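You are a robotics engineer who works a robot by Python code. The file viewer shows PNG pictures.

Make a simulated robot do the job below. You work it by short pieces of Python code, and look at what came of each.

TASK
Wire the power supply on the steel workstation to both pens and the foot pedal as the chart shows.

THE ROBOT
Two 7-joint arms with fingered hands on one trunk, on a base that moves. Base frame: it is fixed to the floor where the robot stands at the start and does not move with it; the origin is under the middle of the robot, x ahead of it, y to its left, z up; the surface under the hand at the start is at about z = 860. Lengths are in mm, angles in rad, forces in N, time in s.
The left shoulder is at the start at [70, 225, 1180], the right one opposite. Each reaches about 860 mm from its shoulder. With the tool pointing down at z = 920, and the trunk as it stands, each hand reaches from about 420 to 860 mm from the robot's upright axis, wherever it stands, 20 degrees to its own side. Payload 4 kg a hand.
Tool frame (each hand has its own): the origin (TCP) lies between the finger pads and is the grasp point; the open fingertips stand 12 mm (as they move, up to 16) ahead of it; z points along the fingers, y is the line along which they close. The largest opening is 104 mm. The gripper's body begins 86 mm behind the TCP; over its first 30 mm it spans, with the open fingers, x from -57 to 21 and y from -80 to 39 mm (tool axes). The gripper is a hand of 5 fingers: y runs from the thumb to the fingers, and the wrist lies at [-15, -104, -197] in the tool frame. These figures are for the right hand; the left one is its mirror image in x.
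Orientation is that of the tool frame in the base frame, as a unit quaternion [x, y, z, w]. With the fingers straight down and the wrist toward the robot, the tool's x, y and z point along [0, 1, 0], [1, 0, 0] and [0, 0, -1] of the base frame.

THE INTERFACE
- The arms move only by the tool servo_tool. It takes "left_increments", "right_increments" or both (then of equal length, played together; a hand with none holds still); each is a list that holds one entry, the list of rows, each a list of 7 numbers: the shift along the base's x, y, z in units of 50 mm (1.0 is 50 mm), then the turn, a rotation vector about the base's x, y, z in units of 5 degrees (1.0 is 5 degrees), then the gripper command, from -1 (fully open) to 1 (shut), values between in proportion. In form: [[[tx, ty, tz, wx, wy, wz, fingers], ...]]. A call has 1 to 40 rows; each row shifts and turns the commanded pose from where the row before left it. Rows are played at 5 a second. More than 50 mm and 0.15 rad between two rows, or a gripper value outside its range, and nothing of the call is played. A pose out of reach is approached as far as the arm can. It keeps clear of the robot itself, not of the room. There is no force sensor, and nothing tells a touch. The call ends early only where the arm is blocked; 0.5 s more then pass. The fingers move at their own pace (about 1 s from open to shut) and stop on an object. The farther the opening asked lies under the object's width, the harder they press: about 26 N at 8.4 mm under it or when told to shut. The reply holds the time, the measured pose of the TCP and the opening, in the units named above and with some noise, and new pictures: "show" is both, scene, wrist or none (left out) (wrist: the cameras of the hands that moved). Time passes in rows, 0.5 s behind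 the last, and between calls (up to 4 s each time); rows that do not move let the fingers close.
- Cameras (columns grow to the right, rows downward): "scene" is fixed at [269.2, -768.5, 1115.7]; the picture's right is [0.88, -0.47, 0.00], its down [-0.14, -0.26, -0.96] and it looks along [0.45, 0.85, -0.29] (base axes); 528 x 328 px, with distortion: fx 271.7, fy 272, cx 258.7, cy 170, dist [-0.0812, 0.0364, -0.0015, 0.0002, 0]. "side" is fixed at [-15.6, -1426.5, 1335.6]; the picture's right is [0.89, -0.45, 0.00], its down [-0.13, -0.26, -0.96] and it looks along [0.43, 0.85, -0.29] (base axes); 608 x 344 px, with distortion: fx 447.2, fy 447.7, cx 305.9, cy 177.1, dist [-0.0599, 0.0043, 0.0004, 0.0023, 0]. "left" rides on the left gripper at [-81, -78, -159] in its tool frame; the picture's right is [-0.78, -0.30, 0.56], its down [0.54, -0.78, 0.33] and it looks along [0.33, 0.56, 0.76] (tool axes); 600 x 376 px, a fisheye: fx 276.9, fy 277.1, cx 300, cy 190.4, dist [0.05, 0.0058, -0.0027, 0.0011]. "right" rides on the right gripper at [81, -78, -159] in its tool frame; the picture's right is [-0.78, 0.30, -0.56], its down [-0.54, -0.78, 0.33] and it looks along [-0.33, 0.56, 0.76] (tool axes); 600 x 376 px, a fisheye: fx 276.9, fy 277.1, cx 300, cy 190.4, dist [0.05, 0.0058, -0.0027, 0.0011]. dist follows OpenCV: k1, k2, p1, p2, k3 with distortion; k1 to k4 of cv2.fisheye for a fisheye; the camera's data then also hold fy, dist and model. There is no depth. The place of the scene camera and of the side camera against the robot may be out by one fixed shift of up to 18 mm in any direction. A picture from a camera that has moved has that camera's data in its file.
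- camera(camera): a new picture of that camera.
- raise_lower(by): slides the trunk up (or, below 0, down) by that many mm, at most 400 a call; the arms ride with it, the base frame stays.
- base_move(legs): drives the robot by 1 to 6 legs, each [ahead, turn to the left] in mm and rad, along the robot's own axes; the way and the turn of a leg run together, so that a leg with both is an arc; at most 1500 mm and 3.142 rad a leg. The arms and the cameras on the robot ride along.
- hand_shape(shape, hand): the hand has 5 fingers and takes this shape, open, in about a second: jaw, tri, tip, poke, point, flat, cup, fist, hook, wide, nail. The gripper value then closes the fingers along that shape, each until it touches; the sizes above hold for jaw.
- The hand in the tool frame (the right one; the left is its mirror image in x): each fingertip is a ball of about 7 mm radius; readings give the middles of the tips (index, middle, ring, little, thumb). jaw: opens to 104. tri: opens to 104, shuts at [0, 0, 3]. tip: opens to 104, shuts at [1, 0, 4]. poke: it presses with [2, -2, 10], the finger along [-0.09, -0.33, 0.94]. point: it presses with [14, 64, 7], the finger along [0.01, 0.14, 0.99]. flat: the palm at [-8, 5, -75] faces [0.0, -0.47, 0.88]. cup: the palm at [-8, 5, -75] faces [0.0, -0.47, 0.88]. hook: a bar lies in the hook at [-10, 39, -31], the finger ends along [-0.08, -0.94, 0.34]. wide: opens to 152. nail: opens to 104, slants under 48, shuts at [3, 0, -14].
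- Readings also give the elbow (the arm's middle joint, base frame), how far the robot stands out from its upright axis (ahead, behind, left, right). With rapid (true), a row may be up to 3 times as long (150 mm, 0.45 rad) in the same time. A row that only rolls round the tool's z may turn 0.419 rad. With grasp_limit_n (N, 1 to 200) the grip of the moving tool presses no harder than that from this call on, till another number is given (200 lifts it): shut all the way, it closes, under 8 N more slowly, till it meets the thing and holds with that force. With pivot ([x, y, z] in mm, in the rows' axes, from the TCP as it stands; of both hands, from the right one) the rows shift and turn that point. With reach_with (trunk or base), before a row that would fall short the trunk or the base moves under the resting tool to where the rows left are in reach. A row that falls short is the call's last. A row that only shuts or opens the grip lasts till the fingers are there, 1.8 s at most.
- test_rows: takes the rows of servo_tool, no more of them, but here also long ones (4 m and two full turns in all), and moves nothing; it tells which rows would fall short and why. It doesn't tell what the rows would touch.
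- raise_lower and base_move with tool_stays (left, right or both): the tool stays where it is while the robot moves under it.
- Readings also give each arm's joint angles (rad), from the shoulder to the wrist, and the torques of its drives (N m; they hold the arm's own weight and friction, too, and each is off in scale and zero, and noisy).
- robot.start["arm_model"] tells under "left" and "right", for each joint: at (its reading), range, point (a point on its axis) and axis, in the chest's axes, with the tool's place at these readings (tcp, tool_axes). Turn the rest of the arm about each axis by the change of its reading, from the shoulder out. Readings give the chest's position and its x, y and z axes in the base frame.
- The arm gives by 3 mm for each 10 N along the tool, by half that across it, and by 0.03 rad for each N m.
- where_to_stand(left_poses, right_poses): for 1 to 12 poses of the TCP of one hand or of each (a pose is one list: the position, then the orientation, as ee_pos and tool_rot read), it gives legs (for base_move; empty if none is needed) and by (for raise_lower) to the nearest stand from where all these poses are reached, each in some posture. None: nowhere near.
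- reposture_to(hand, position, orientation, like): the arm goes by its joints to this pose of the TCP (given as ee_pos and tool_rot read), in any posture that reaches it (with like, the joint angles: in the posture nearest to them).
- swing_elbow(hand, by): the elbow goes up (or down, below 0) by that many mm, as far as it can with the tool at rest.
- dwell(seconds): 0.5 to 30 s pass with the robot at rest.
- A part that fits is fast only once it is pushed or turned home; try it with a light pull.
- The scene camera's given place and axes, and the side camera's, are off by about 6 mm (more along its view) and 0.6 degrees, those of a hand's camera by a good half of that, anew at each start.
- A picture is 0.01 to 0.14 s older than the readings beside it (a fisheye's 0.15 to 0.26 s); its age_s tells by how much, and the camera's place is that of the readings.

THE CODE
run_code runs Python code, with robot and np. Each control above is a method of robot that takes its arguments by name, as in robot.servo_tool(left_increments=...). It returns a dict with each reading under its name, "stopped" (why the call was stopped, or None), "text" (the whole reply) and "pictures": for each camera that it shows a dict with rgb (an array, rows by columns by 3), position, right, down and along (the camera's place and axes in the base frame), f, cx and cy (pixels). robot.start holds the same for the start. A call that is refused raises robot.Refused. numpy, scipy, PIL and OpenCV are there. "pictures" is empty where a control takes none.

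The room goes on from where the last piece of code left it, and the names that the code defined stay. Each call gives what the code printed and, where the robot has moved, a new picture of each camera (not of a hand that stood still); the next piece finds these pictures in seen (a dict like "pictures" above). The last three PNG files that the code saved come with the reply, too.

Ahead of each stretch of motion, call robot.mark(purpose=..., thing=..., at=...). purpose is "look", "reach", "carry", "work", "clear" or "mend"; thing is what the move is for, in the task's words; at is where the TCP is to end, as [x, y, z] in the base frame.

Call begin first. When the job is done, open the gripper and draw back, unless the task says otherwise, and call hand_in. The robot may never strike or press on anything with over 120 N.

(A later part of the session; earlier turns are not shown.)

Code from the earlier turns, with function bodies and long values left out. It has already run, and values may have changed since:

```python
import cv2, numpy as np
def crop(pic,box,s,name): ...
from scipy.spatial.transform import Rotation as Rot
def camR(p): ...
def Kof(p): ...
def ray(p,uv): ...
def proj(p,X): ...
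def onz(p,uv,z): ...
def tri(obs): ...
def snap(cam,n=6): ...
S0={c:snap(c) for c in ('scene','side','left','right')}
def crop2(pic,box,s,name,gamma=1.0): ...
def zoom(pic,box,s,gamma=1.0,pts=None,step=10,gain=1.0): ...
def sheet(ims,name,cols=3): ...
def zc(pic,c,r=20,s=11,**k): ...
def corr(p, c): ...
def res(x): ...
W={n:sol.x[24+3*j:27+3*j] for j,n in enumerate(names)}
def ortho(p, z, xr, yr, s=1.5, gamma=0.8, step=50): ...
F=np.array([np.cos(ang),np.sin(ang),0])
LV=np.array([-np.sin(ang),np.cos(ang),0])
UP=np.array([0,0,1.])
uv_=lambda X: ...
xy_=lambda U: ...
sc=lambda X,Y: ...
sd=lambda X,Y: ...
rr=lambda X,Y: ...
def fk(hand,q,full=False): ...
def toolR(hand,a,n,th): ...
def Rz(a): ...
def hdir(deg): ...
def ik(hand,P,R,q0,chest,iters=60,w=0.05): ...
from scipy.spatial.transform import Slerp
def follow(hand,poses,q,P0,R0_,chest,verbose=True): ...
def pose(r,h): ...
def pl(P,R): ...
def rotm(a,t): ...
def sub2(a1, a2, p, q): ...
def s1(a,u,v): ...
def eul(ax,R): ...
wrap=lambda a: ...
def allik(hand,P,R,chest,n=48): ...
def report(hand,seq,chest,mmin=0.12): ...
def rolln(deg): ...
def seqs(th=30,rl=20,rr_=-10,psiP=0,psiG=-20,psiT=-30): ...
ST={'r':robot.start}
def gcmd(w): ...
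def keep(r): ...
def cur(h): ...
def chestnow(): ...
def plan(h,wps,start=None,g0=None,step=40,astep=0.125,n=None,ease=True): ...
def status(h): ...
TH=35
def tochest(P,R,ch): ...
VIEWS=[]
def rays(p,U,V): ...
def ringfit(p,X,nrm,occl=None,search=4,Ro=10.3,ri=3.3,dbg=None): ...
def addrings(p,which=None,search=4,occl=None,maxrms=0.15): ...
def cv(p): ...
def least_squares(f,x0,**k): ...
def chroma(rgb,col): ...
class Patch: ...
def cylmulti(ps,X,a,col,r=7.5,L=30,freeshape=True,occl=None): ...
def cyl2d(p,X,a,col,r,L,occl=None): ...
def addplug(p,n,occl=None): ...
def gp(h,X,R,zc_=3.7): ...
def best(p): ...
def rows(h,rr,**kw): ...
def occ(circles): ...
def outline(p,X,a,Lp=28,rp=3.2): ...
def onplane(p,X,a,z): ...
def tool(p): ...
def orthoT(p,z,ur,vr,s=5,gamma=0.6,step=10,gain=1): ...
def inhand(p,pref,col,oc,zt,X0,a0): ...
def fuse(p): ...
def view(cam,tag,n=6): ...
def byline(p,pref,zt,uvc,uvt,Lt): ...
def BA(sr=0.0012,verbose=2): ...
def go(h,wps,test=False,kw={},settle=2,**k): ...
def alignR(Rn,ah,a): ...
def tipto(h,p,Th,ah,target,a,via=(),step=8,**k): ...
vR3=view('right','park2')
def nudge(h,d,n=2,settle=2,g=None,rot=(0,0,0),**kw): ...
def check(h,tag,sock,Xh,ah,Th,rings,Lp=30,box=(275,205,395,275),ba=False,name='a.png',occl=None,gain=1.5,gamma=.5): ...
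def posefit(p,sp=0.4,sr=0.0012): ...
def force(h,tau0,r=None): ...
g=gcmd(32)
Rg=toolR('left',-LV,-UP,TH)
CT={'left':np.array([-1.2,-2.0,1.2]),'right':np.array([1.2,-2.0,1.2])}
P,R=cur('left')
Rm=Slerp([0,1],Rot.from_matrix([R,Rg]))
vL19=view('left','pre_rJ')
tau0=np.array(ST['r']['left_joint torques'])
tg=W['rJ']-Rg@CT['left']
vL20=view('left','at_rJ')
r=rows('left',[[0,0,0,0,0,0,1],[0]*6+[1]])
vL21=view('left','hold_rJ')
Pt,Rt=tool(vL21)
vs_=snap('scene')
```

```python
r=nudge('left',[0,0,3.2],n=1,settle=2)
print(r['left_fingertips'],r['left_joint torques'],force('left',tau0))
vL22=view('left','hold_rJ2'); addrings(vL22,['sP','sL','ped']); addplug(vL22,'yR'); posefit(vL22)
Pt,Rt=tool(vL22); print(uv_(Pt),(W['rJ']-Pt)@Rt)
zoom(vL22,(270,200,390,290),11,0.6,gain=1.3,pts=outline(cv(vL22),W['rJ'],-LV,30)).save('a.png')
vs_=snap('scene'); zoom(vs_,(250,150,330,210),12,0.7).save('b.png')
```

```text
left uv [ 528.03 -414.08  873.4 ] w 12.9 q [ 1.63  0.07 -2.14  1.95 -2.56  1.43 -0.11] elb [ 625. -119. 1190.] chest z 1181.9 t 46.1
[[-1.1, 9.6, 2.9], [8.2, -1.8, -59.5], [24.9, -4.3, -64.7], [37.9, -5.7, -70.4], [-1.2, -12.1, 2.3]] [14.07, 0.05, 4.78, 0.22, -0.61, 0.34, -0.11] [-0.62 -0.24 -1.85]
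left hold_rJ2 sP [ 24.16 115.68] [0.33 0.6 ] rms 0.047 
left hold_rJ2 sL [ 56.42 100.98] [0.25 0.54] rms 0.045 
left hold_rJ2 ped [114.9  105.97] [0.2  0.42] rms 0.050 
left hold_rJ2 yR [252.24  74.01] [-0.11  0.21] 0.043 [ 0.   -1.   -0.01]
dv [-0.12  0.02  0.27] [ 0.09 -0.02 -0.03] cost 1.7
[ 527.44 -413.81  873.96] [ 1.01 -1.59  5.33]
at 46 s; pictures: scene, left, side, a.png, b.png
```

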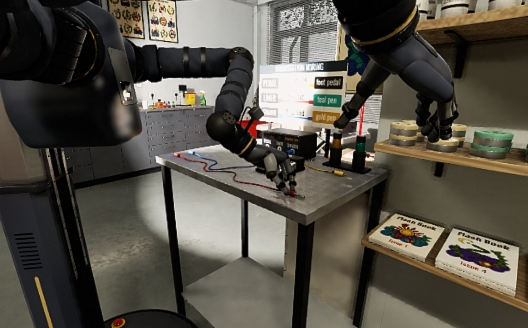

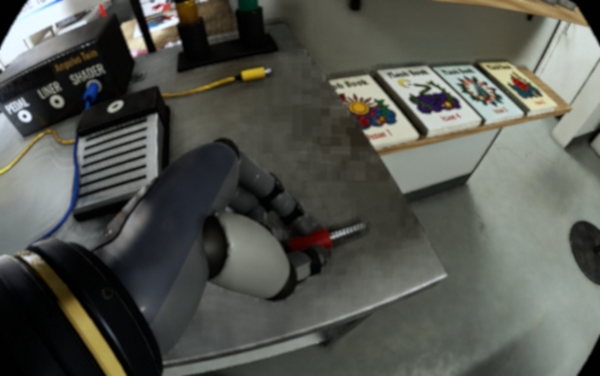

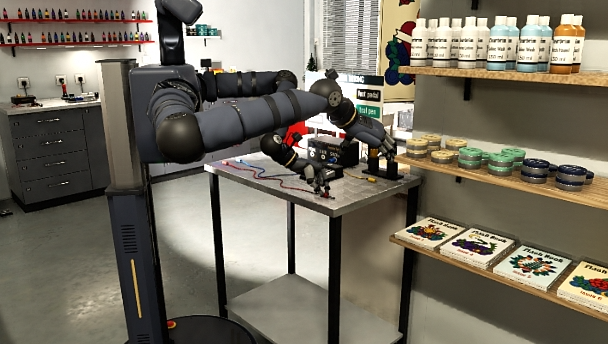

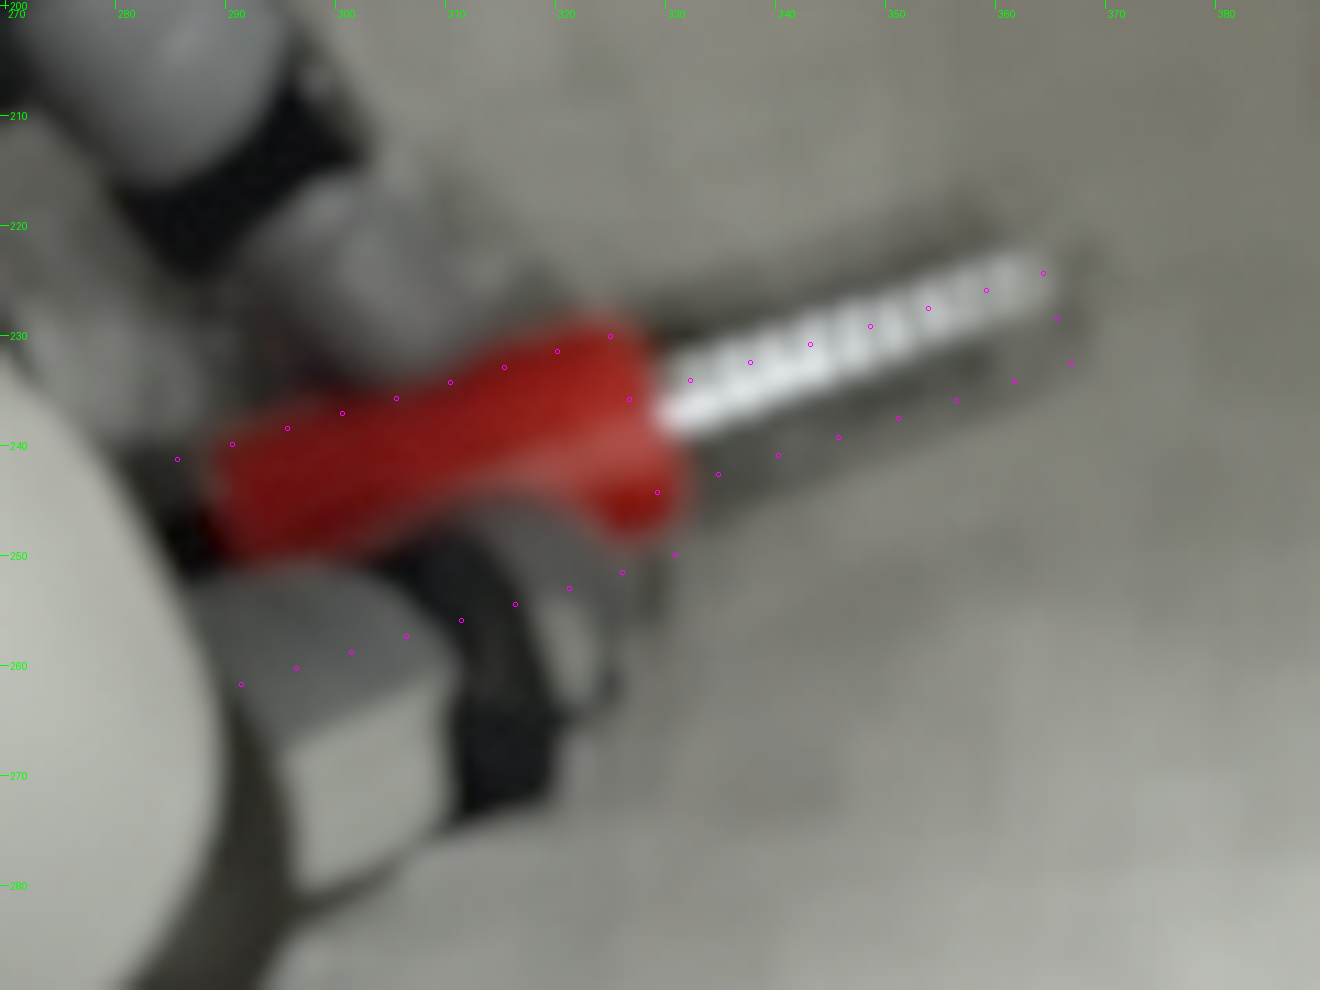

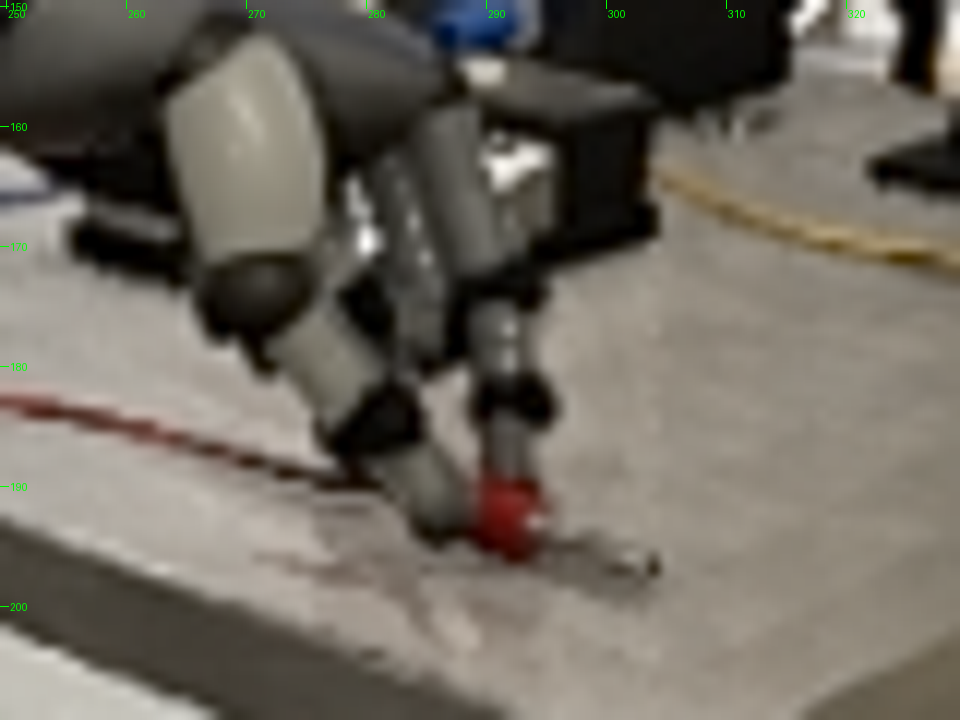

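```python
ps=[robot.camera(camera='left')['pictures']['left'] for i in range(4)]
print([p['age_s'] for p in ps],[p['position'] for p in ps])
sheet([zoom(p,(275,205,380,285),6,0.6,gain=1.3) for p in [seen['left']]+ps],'a.png',2)
```

```text
[0.199, 0.199, 0.199, 0.199] [array([ 542.7, -242.8, 1050.3]), array([ 542.7, -242.8, 1050.3]), array([ 542.7, -242.8, 1050.3]), array([ 542.7, -242.8, 1050.3])]
at 46 s; pictures: a.png
```

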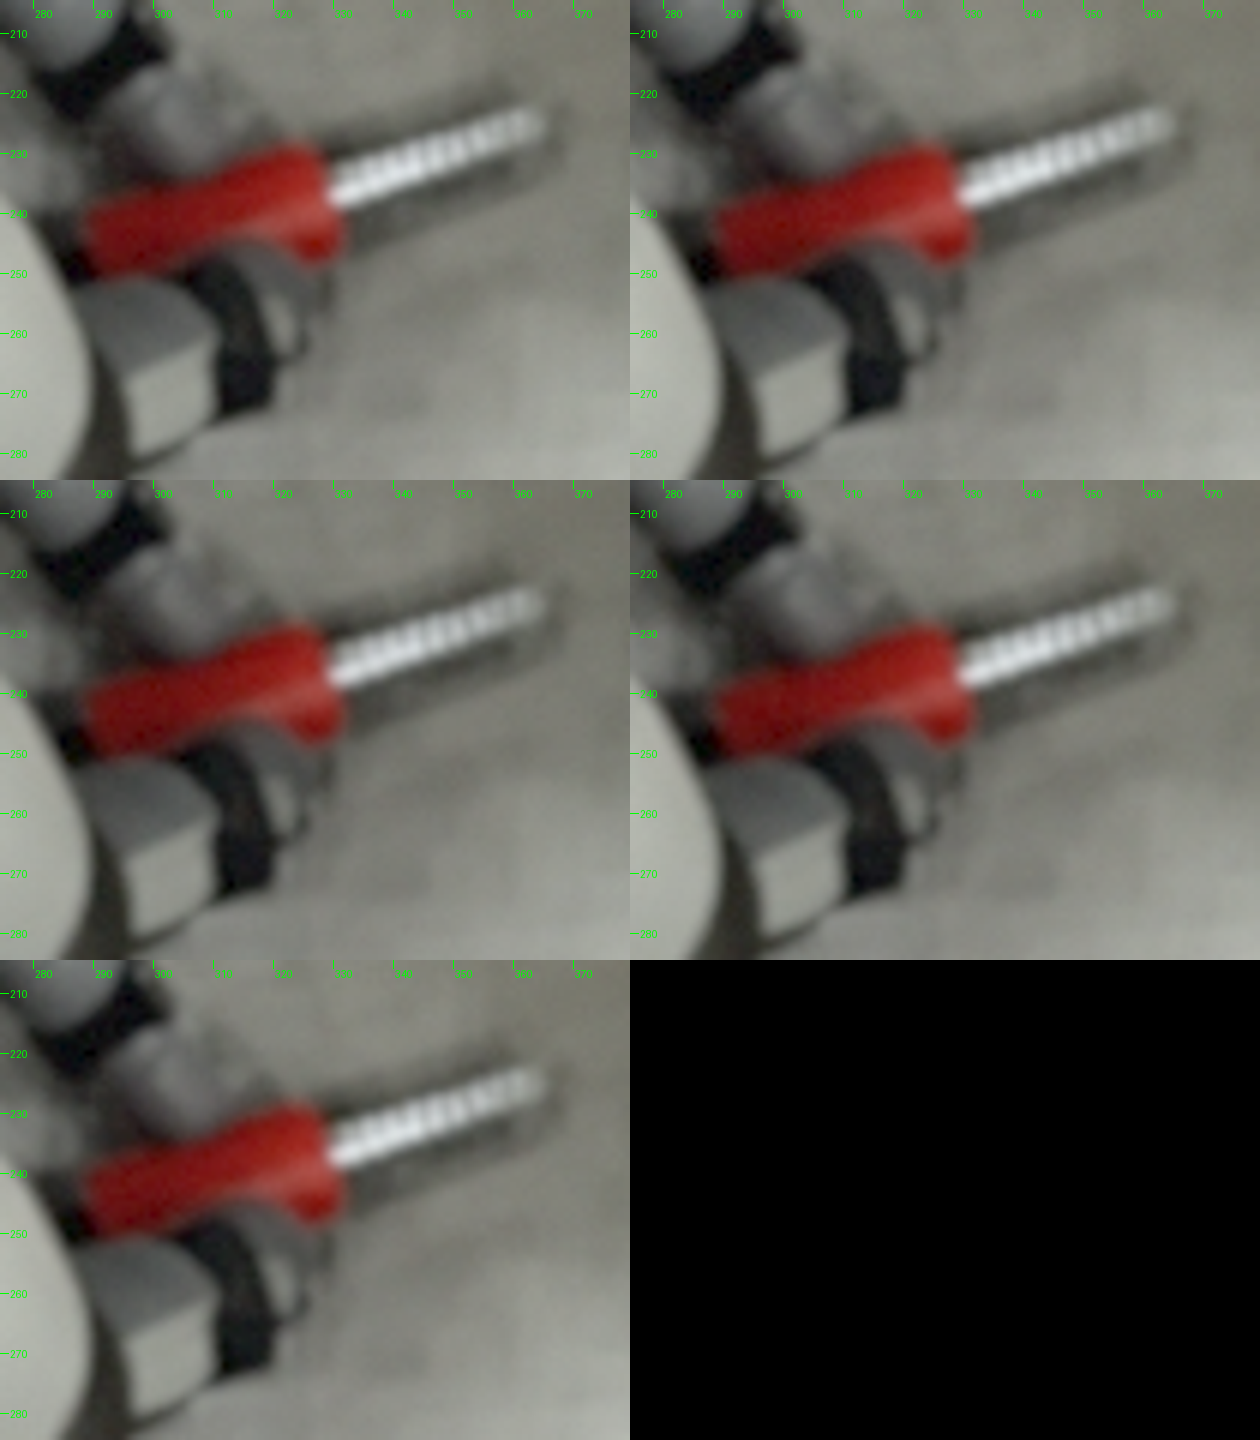

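```python
robot.mark(purpose='mend',thing='grip on red cord jack plug',at=[float(v) for v in cur('left')[0]])
g=gcmd(24)
r=rows('left',[[0]*6+[g]]); print(r['left_fingertips'],force('left',tau0))
r=rows('left',[[0]*6+[1],[0]*6+[1]],grasp_limit_n=7); print(r['left_fingertips'],force('left',tau0))
vL23=view('left','hold_rJ3'); addrings(vL23,['sP','sL','ped']); addplug(vL23,'yR'); posefit(vL23)
Pt,Rt=tool(vL23); print(uv_(Pt),(W['rJ']-Pt)@Rt)
zoom(vL23,(270,200,390,290),11,0.6,gain=1.3,pts=outline(cv(vL23),W['rJ'],-LV,30)).save('a.png')
vs_=snap('scene'); zoom(vs_,(250,150,330,210),12,0.7).save('b.png')
```

```text
left uv [ 527.3  -414.07  872.7 ] w 24.0 q [ 1.63  0.07 -2.14  1.95 -2.56  1.43 -0.12] elb [ 623. -118. 1190.] chest z 1181.9 t 47.4
[[-1.1, 19.5, 4.0], [8.7, -3.6, -51.5], [25.2, -5.7, -57.8], [36.1, -8.2, -65.0], [-1.5, -19.4, 3.6]] [-0.32 -0.16 -0.63]
left uv [ 527.24 -414.26  872.9 ] w 6.5 q [ 1.63  0.07 -2.14  1.95 -2.56  1.43 -0.11] elb [ 623. -118. 1190.] chest z 1181.9 t 49.5
[[-1.4, 10.9, 4.5], [8.7, -2.6, -56.8], [25.8, -6.0, -63.9], [35.2, -6.2, -69.8], [0.2, -12.6, 3.4]] [-0.08 -1.35 -4.22]
left hold_rJ3 sP [ 23.85 115.75] [0.09 0.84] rms 0.047 
left hold_rJ3 sL [ 56.09 101.01] [0.01 0.74] rms 0.046 
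left hold_rJ3 ped [114.42 105.97] [-0.04  0.71] rms 0.050 
left hold_rJ3 yR [251.89  73.83] [-0.2   0.27] 0.046 [ 0.   -1.   -0.01]
dv [ 0.13 -0.07  0.27] [ 0.1  -0.   -0.06] cost 2.0
[ 527.3  -414.16  873.59] [ 1.07 -1.46  4.83]
at 50 s; pictures: scene, left, side, a.png, b.png
```

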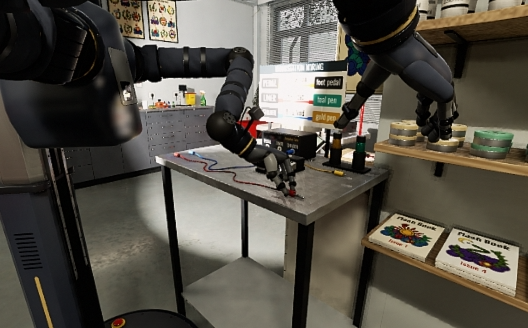

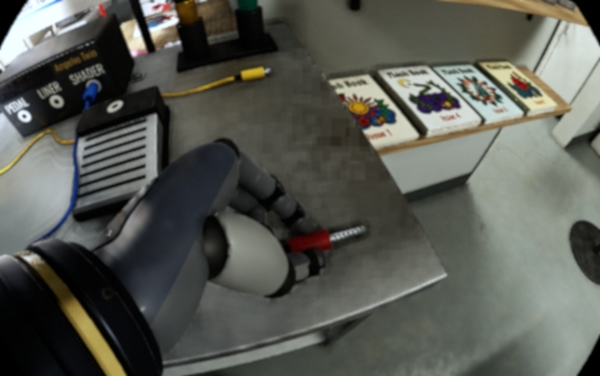

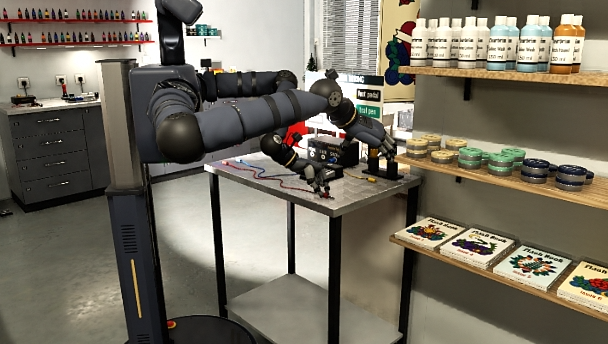

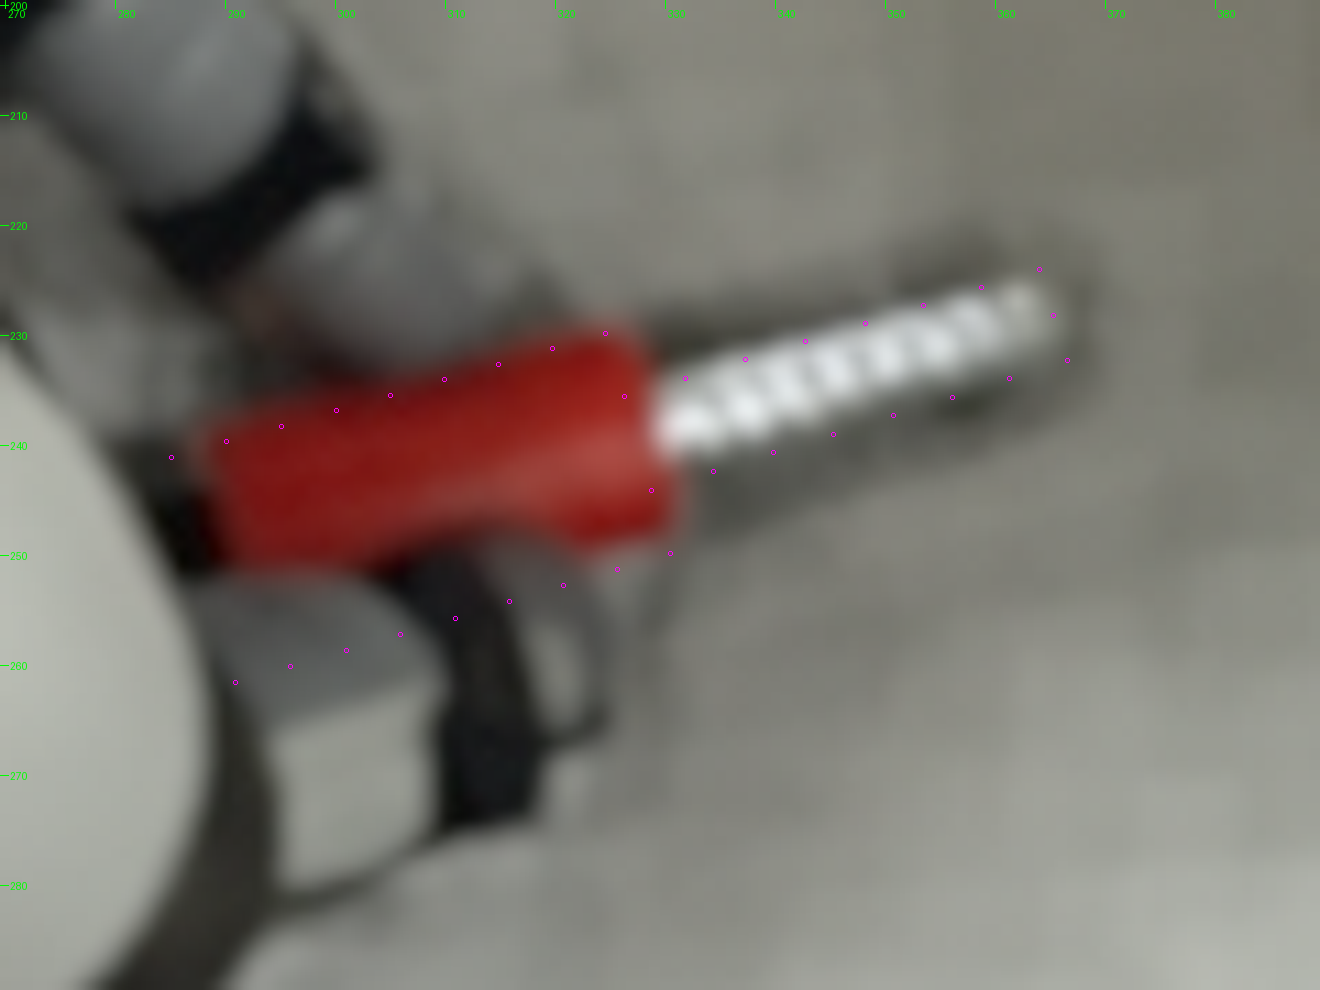

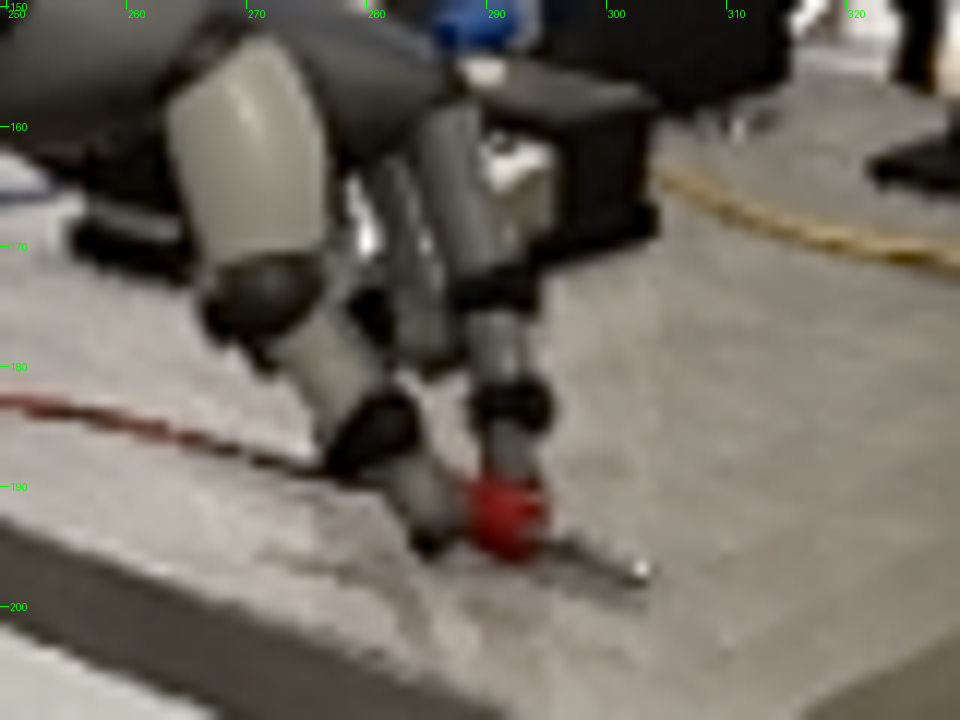

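```python
scn=cv(S0['scene'])
for n,a,b in (('thumb',(319.5,271.5),(282.8,195.0)),('index',(298.5,212.5),(295.2,189.3)),('plug',(308.1,244.8),(288.3,192.2))):
    X,e=tri([(cv(vL20),a),(scn,b)]); Pt,Rt=tool(vL20); print(n,uv_(X),(X-Pt)@Rt,e)
Pt,Rt=tool(vL23)
pts=[Pt+Rt@t for t in vL23['tips']]+[W['rJ']]
vR8=view('right','x'); VIEWS.pop()
sheet([zoom(vs_,(265,170,310,205),16,0.7,pts=proj(scn,pts)),zoom(view('side','x'),(300,175,345,210),16,0.7,pts=proj(cv(S0['side']),pts)),zoom(vR8,(75,265,150,325),9.5,0.7,pts=proj(cv(vR3),pts))],'a.png',2)
```

```text
thumb [ 504.35 -416.99  868.32] [ -0.34 -23.16   4.37] [array([-0.4,  0.9]), array([ 0.3, -0.1])]
index [ 552.18 -416.92  870.27] [-1.3  24.68  2.91] [array([-0.2,  0.4]), array([ 0.1, -0.1])]
plug [ 525.6  -415.97  869.3 ] [-0.02 -1.9   3.06] [array([-0.1,  0.2]), array([ 0., -0.])]
at 50 s; pictures: a.png
```

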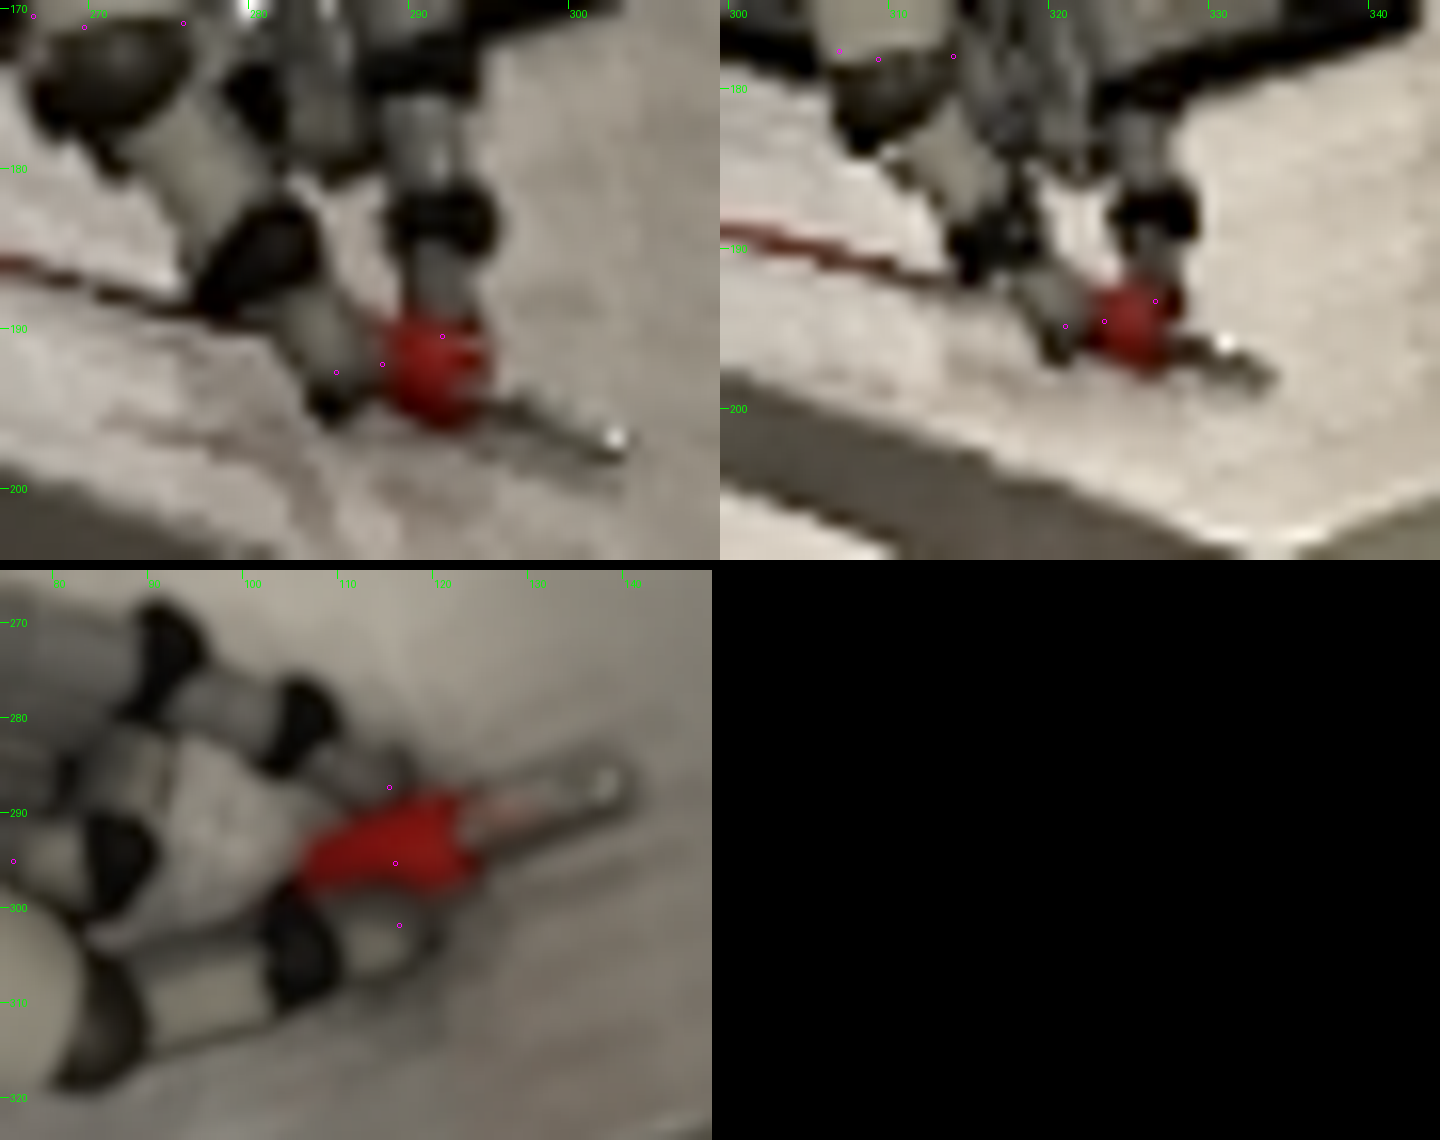

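```python
robot.mark(purpose='carry',thing='red cord jack plug to LINER',at=[float(v) for v in W['sL']-45*F])
P,R=cur('left')
r=go('left',[(P+[0,0,25],None,None,15),(P+xy_([5,15,65]),None,None,25)],kw=dict(grasp_limit_n=20),settle=3)
print(r['left_fingertips'])
vL24=view('left','lift_rJ'); addrings(vL24,['sP','sL','ped']); addplug(vL24,'yR'); posefit(vL24)
vR9=view('right','park3'); addrings(vR9,['ped','teal']); addplug(vR9,'yR'); posefit(vR9)
Xh0=(W['rJ']-tool(vL23)[0])@tool(vL23)[1]; ah0=-LV@tool(vL23)[1]
Pt,Rt=tool(vL24)
zoom(vL24,(270,200,390,290),11,0.6,gain=1.3,pts=outline(cv(vL24),Pt+Rt@Xh0,Rt@ah0,30)).save('a.png')
c=proj(cv(vR9),Pt+Rt@(Xh0+ah0*12)); zoom(vR9,(c[0]-35,c[1]-25,c[0]+35,c[1]+25),16,0.6,gain=1.3,step=5,pts=outline(cv(vR9),Pt+Rt@Xh0,Rt@ah0,30)).save('b.png')
```

```text
left uv [ 531.39 -398.9   935.9 ] w 6.3 q [ 1.76  0.16 -2.05  2.08 -2.44  1.46 -0.17] elb [ 637.  -95. 1234.] chest z 1181.9 t 51.2
  miss [-0.86  0.36 -2.  ] 
[[-1.4, 10.9, 4.5], [8.7, -1.9, -57.9], [25.3, -5.0, -65.0], [35.2, -6.2, -69.8], [0.4, -11.9, 3.6]]
left lift_rJ sP [ 54.51 145.  ] [-0.19  0.62] rms 0.042 
left lift_rJ sL [ 86.46 132.78] [-0.26  0.57] rms 0.047 
left lift_rJ ped [149.71 146.28] [-0.31  0.43] rms 0.038 
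left lift_rJ yR [269.15 112.2 ] [-0.53  0.16] 0.04 [-0.01 -1.   -0.02]
dv [-0.03 -0.35  0.17] [ 0.05 -0.01 -0.08] cost 1.9
right park3 ped [ 34.08 219.29] [0.35 0.07] rms 0.032 
right park3 teal [ 92.9  111.32] [0.61 0.15] rms 0.077 
right park3 yR [109.63 181.45] [ 0.88 -0.24] 0.032 [ 0.   -1.   -0.01]
dv [0.09 0.47 0.12] [ 0.06 -0.02  0.06] cost 6.8
at 51 s; pictures: scene, left, side, a.png, b.png
```

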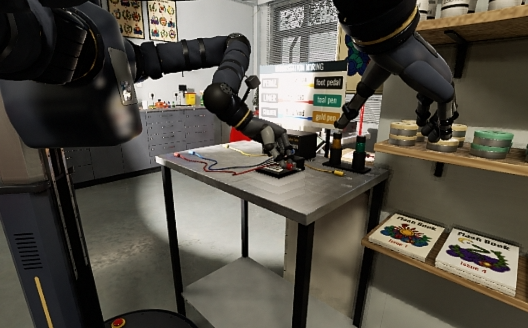

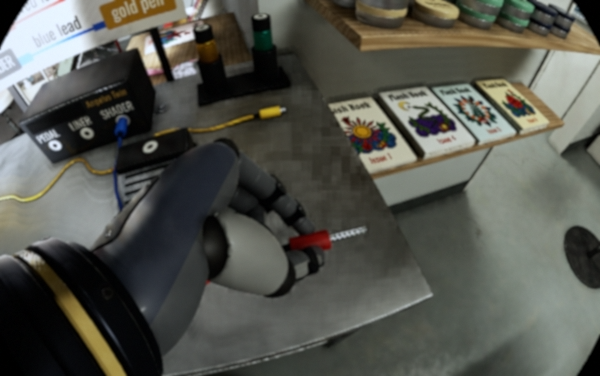

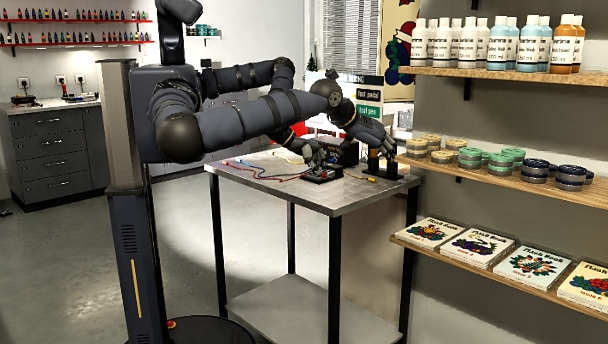

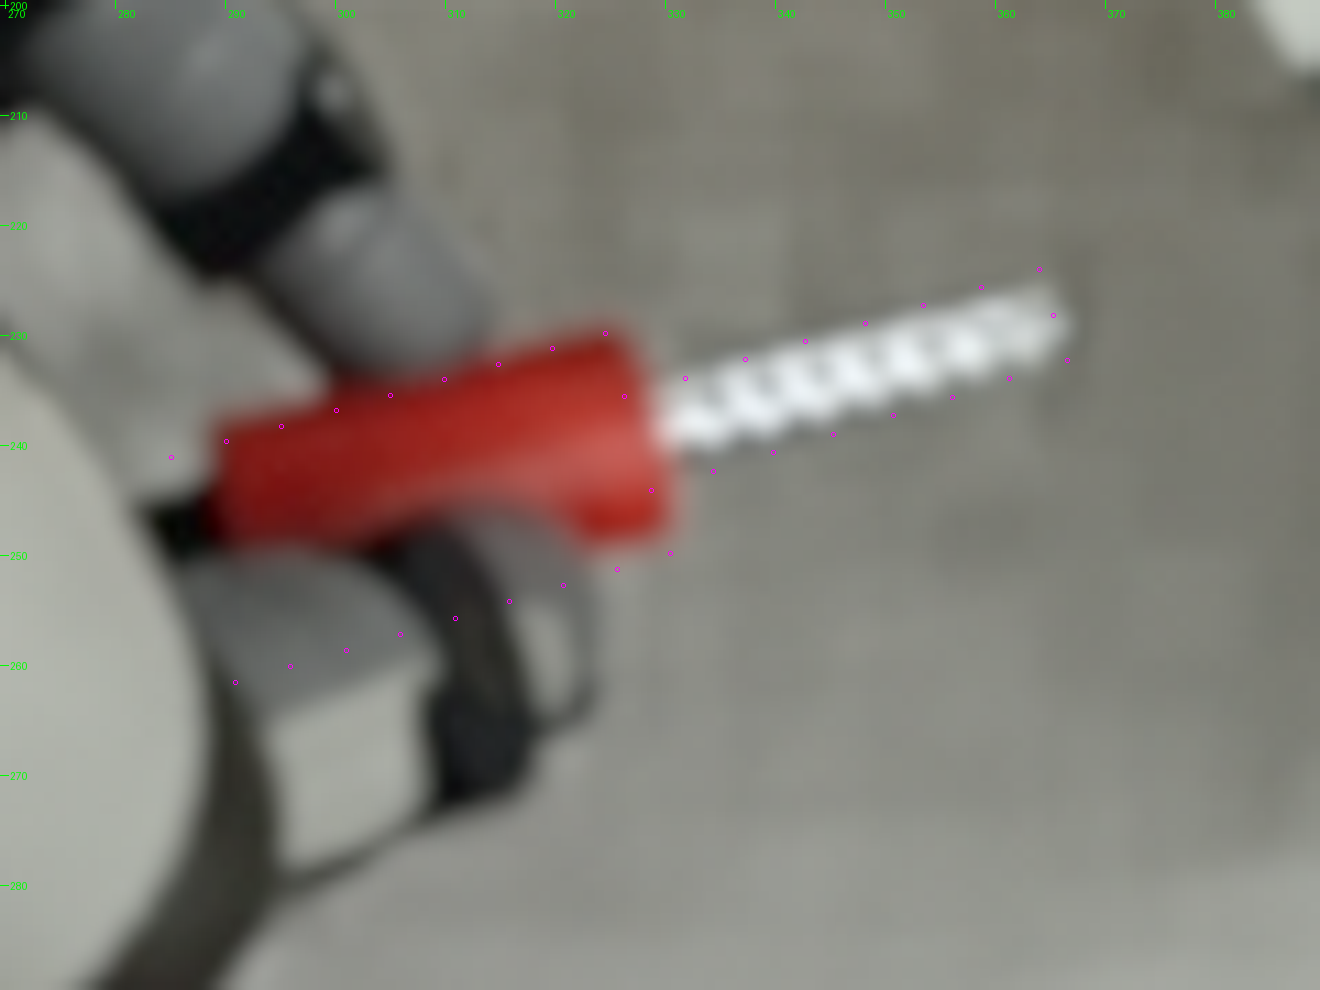

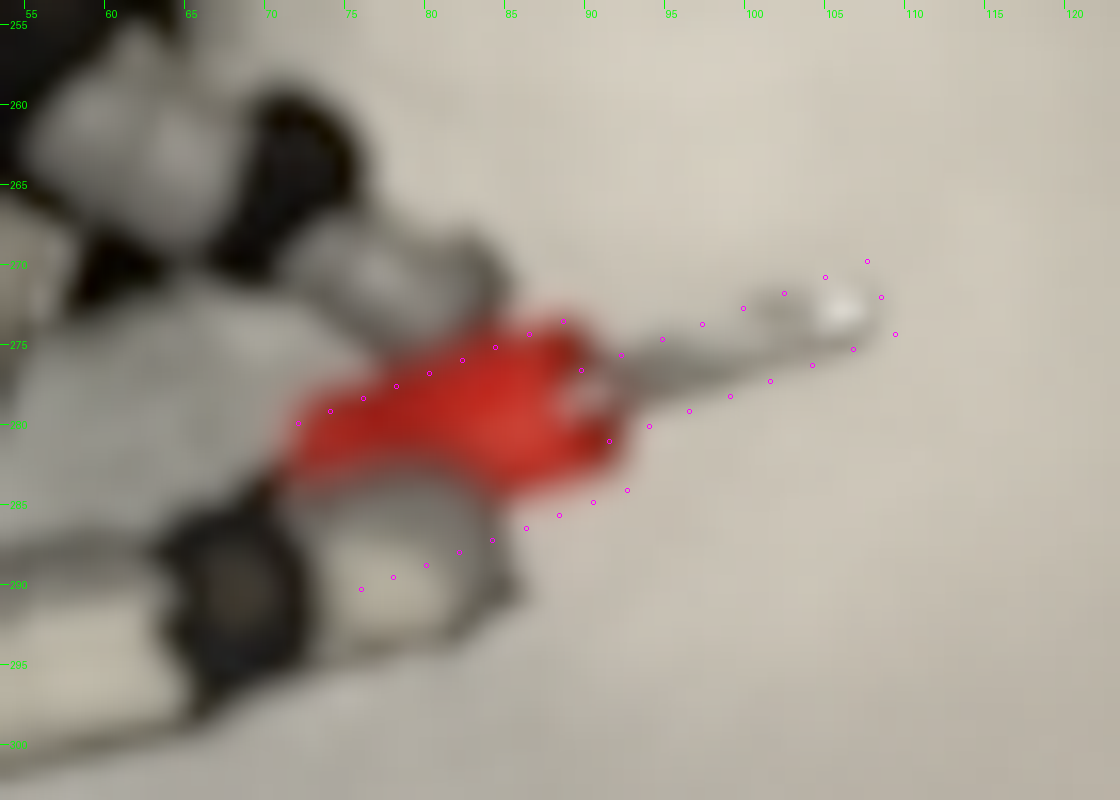

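```python
Pt,Rt=tool(vL24)
A,e1=tri([(cv(vL24),(327.6,238.6)),(cv(vR9),(90.0,278.0))]); B,e2=tri([(cv(vL24),(367.0,228.7)),(cv(vR9),(108.3,272.6))])
print((A-Pt)@Rt,(B-Pt)@Rt,e1,e2,np.linalg.norm(B-A),uv_((B-A)/np.linalg.norm(B-A)))
Xh,ah,Th=byline(vL24,vL23,W['rJ'][2],(308.6,243.3),(367.0,228.7),45); print(Xh,ah,Th,Xh+ah*14.75)
```

```text
[-12.03  -1.04  11.96] [-36.91  -2.97  29.34] [array([-0. , -0.3]), array([0. , 0.2])] [array([0., 0.]), array([-0., -0.])] 30.412194755863244 [-0.06 -1.   -0.  ]
len 44.92004910491874 dir [-0.05 -1.    0.  ]
[0.28 0.08 5.4 ] [-0.82 -0.05  0.57] [-36.5   -2.3   31.07] [-11.8   -0.7   13.83]
at 51 s; pictures: none, as the robot has not moved
```

```python
A2=0.7*((A-Pt)@Rt)+0.3*(Xh+ah*14.75); Th=0.7*((B-Pt)@Rt)+0.3*Th; ah=(Th-A2)/np.linalg.norm(Th-A2); Xh=A2-14.75*ah; print(Xh,ah,Th)
RS=alignR(toolR('left',F,rolln(15),TH),ah,F); Pw=W['sL']-7*F-RS@Th
P,R=tool(vL24); Rm=Slerp([0,1],Rot.from_matrix([R,RS]))
wps=[(xy_([555,-300,955]),Rm(.3).as_matrix(),None),(xy_([610,-200,950]),Rm(.7).as_matrix(),None),(xy_([680,-152,925]),Rm(.97).as_matrix(),None),(Pw+xy_([-18,0,5]),RS,None,25),(Pw,RS,None,12)]
r=go('left',wps,start=(P,R),settle=3)
vL25=check('left','pre_L','sL',Xh,ah,Th,['sP','sL','ped'],occl=lambda u,v:(abs(v-230)<7)&(u<372)&(u>330),box=(275,195,405,275))
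tau0=np.array(ST['r']['left_joint torques'])
Pt,Rt=tool(vL25); vs_=view('scene','x'); vd_=view('side','x'); pts=[Pt+Rt@Xh,Pt+Rt@Th,W['sL']]
sheet([zoom(vs_,(255,130,295,165),16,0.6,pts=proj(cv(vs_),pts)),zoom(vd_,(297,135,337,170),16,0.6,pts=proj(cv(vd_),pts))],'b.png',2)
```

```text
[ 0.11 -0.05  4.09] [-0.82 -0.06  0.57] [-36.79  -2.77  29.86]
left uv [ 741.26 -150.17  902.  ] w 6.2 q [ 1.78  0.61 -2.16  1.9  -1.84  1.66  0.68] elb [ 678.   49. 1227.] chest z 1179.8 t 55.5
  miss [ 1.23 -1.49  0.63] [-0.03  0.06  0.1 ]
left pre_L sP [350.6  152.03] [0.39 0.33] rms 0.069 
left pre_L sL [374.33 224.75] [0.44 0.49] rms 0.098 
dv [-0.19  0.39 -0.06] [-0.    0.    0.01] cost 0.7
tip-socket (if seat unchanged) [-6.61 -1.65  0.48] axis [ 1.  0. -0.]
at 56 s; pictures: scene, left, side, a.png, b.png
```

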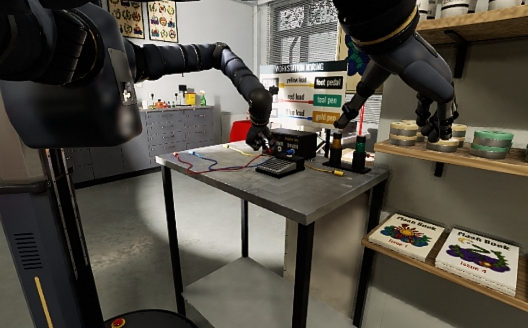

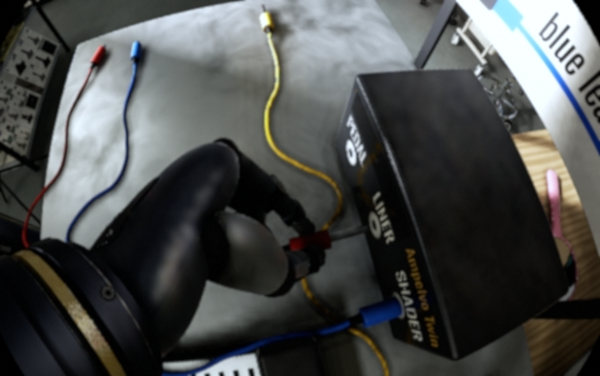

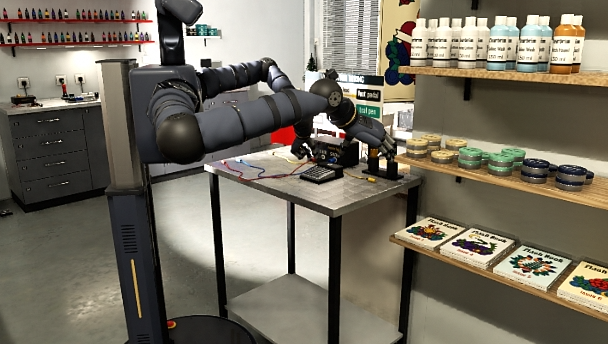

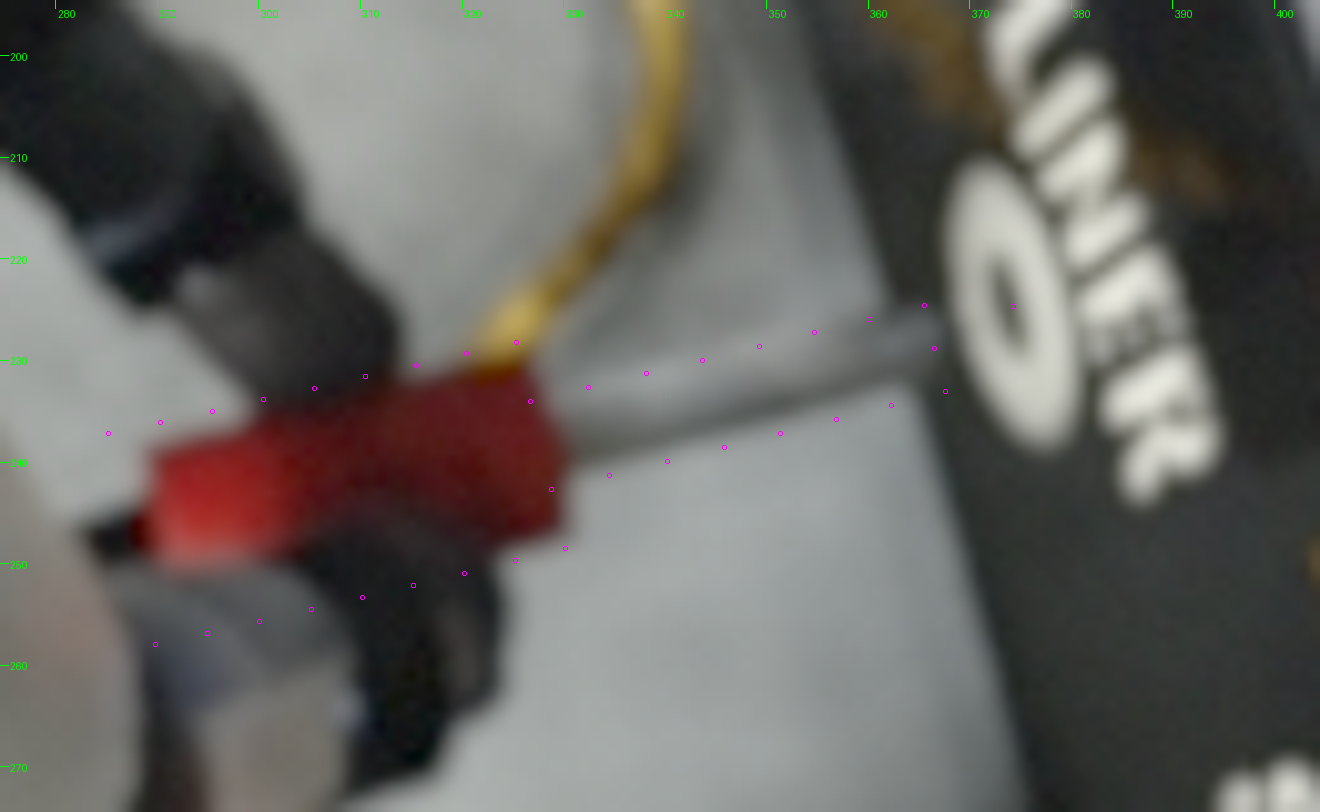

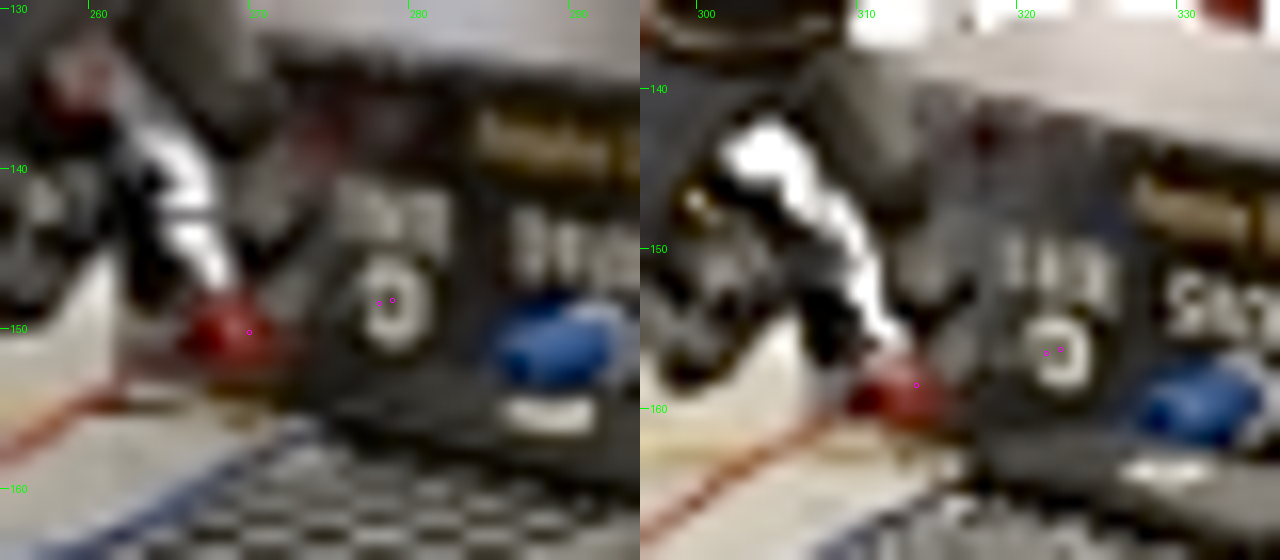

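```python
robot.mark(purpose='work',thing='red cord jack plug into LINER',at=[float(v) for v in W['sL']+30*F-Rt@Th])
d1=xy_([2.5,1.3,-0.9])/50; d2=xy_([3.5,0,0])/50
r=rows('left',[[*d1,0,0,0,1]]+[[*d2,0,0,0,1]]*4+[[0]*6+[1]]*2); print(r['left_fingertips'],'force',force('left',tau0))
vL26=check('left','in_L1','sL',Xh,ah,Th,['sP'],box=(275,195,405,275))
```

```text
left uv [ 757.05 -148.07  903.4 ] w 6.2 q [ 1.78  0.62 -2.17  1.86 -1.86  1.64  0.63] elb [ 680.   54. 1225.] chest z 1179.8 t 57.0
[[-1.1, 9.8, 4.3], [8.7, -1.9, -57.9], [25.3, -5.0, -65.0], [35.2, -6.2, -69.8], [-0.7, -10.9, 2.3]] force [-0.51 -0.49 -0.48]
left in_L1 sP [332.51 157.26] [ 0.44 -0.72] rms 0.062 
dv [-0.39 -0.37 -0.29] [-0.01  0.    0.01] cost 1.3
tip-socket (if seat unchanged) [ 9.31 -0.2   1.17] axis [ 1.  0. -0.]
at 57 s; pictures: scene, left, side, a.png
```

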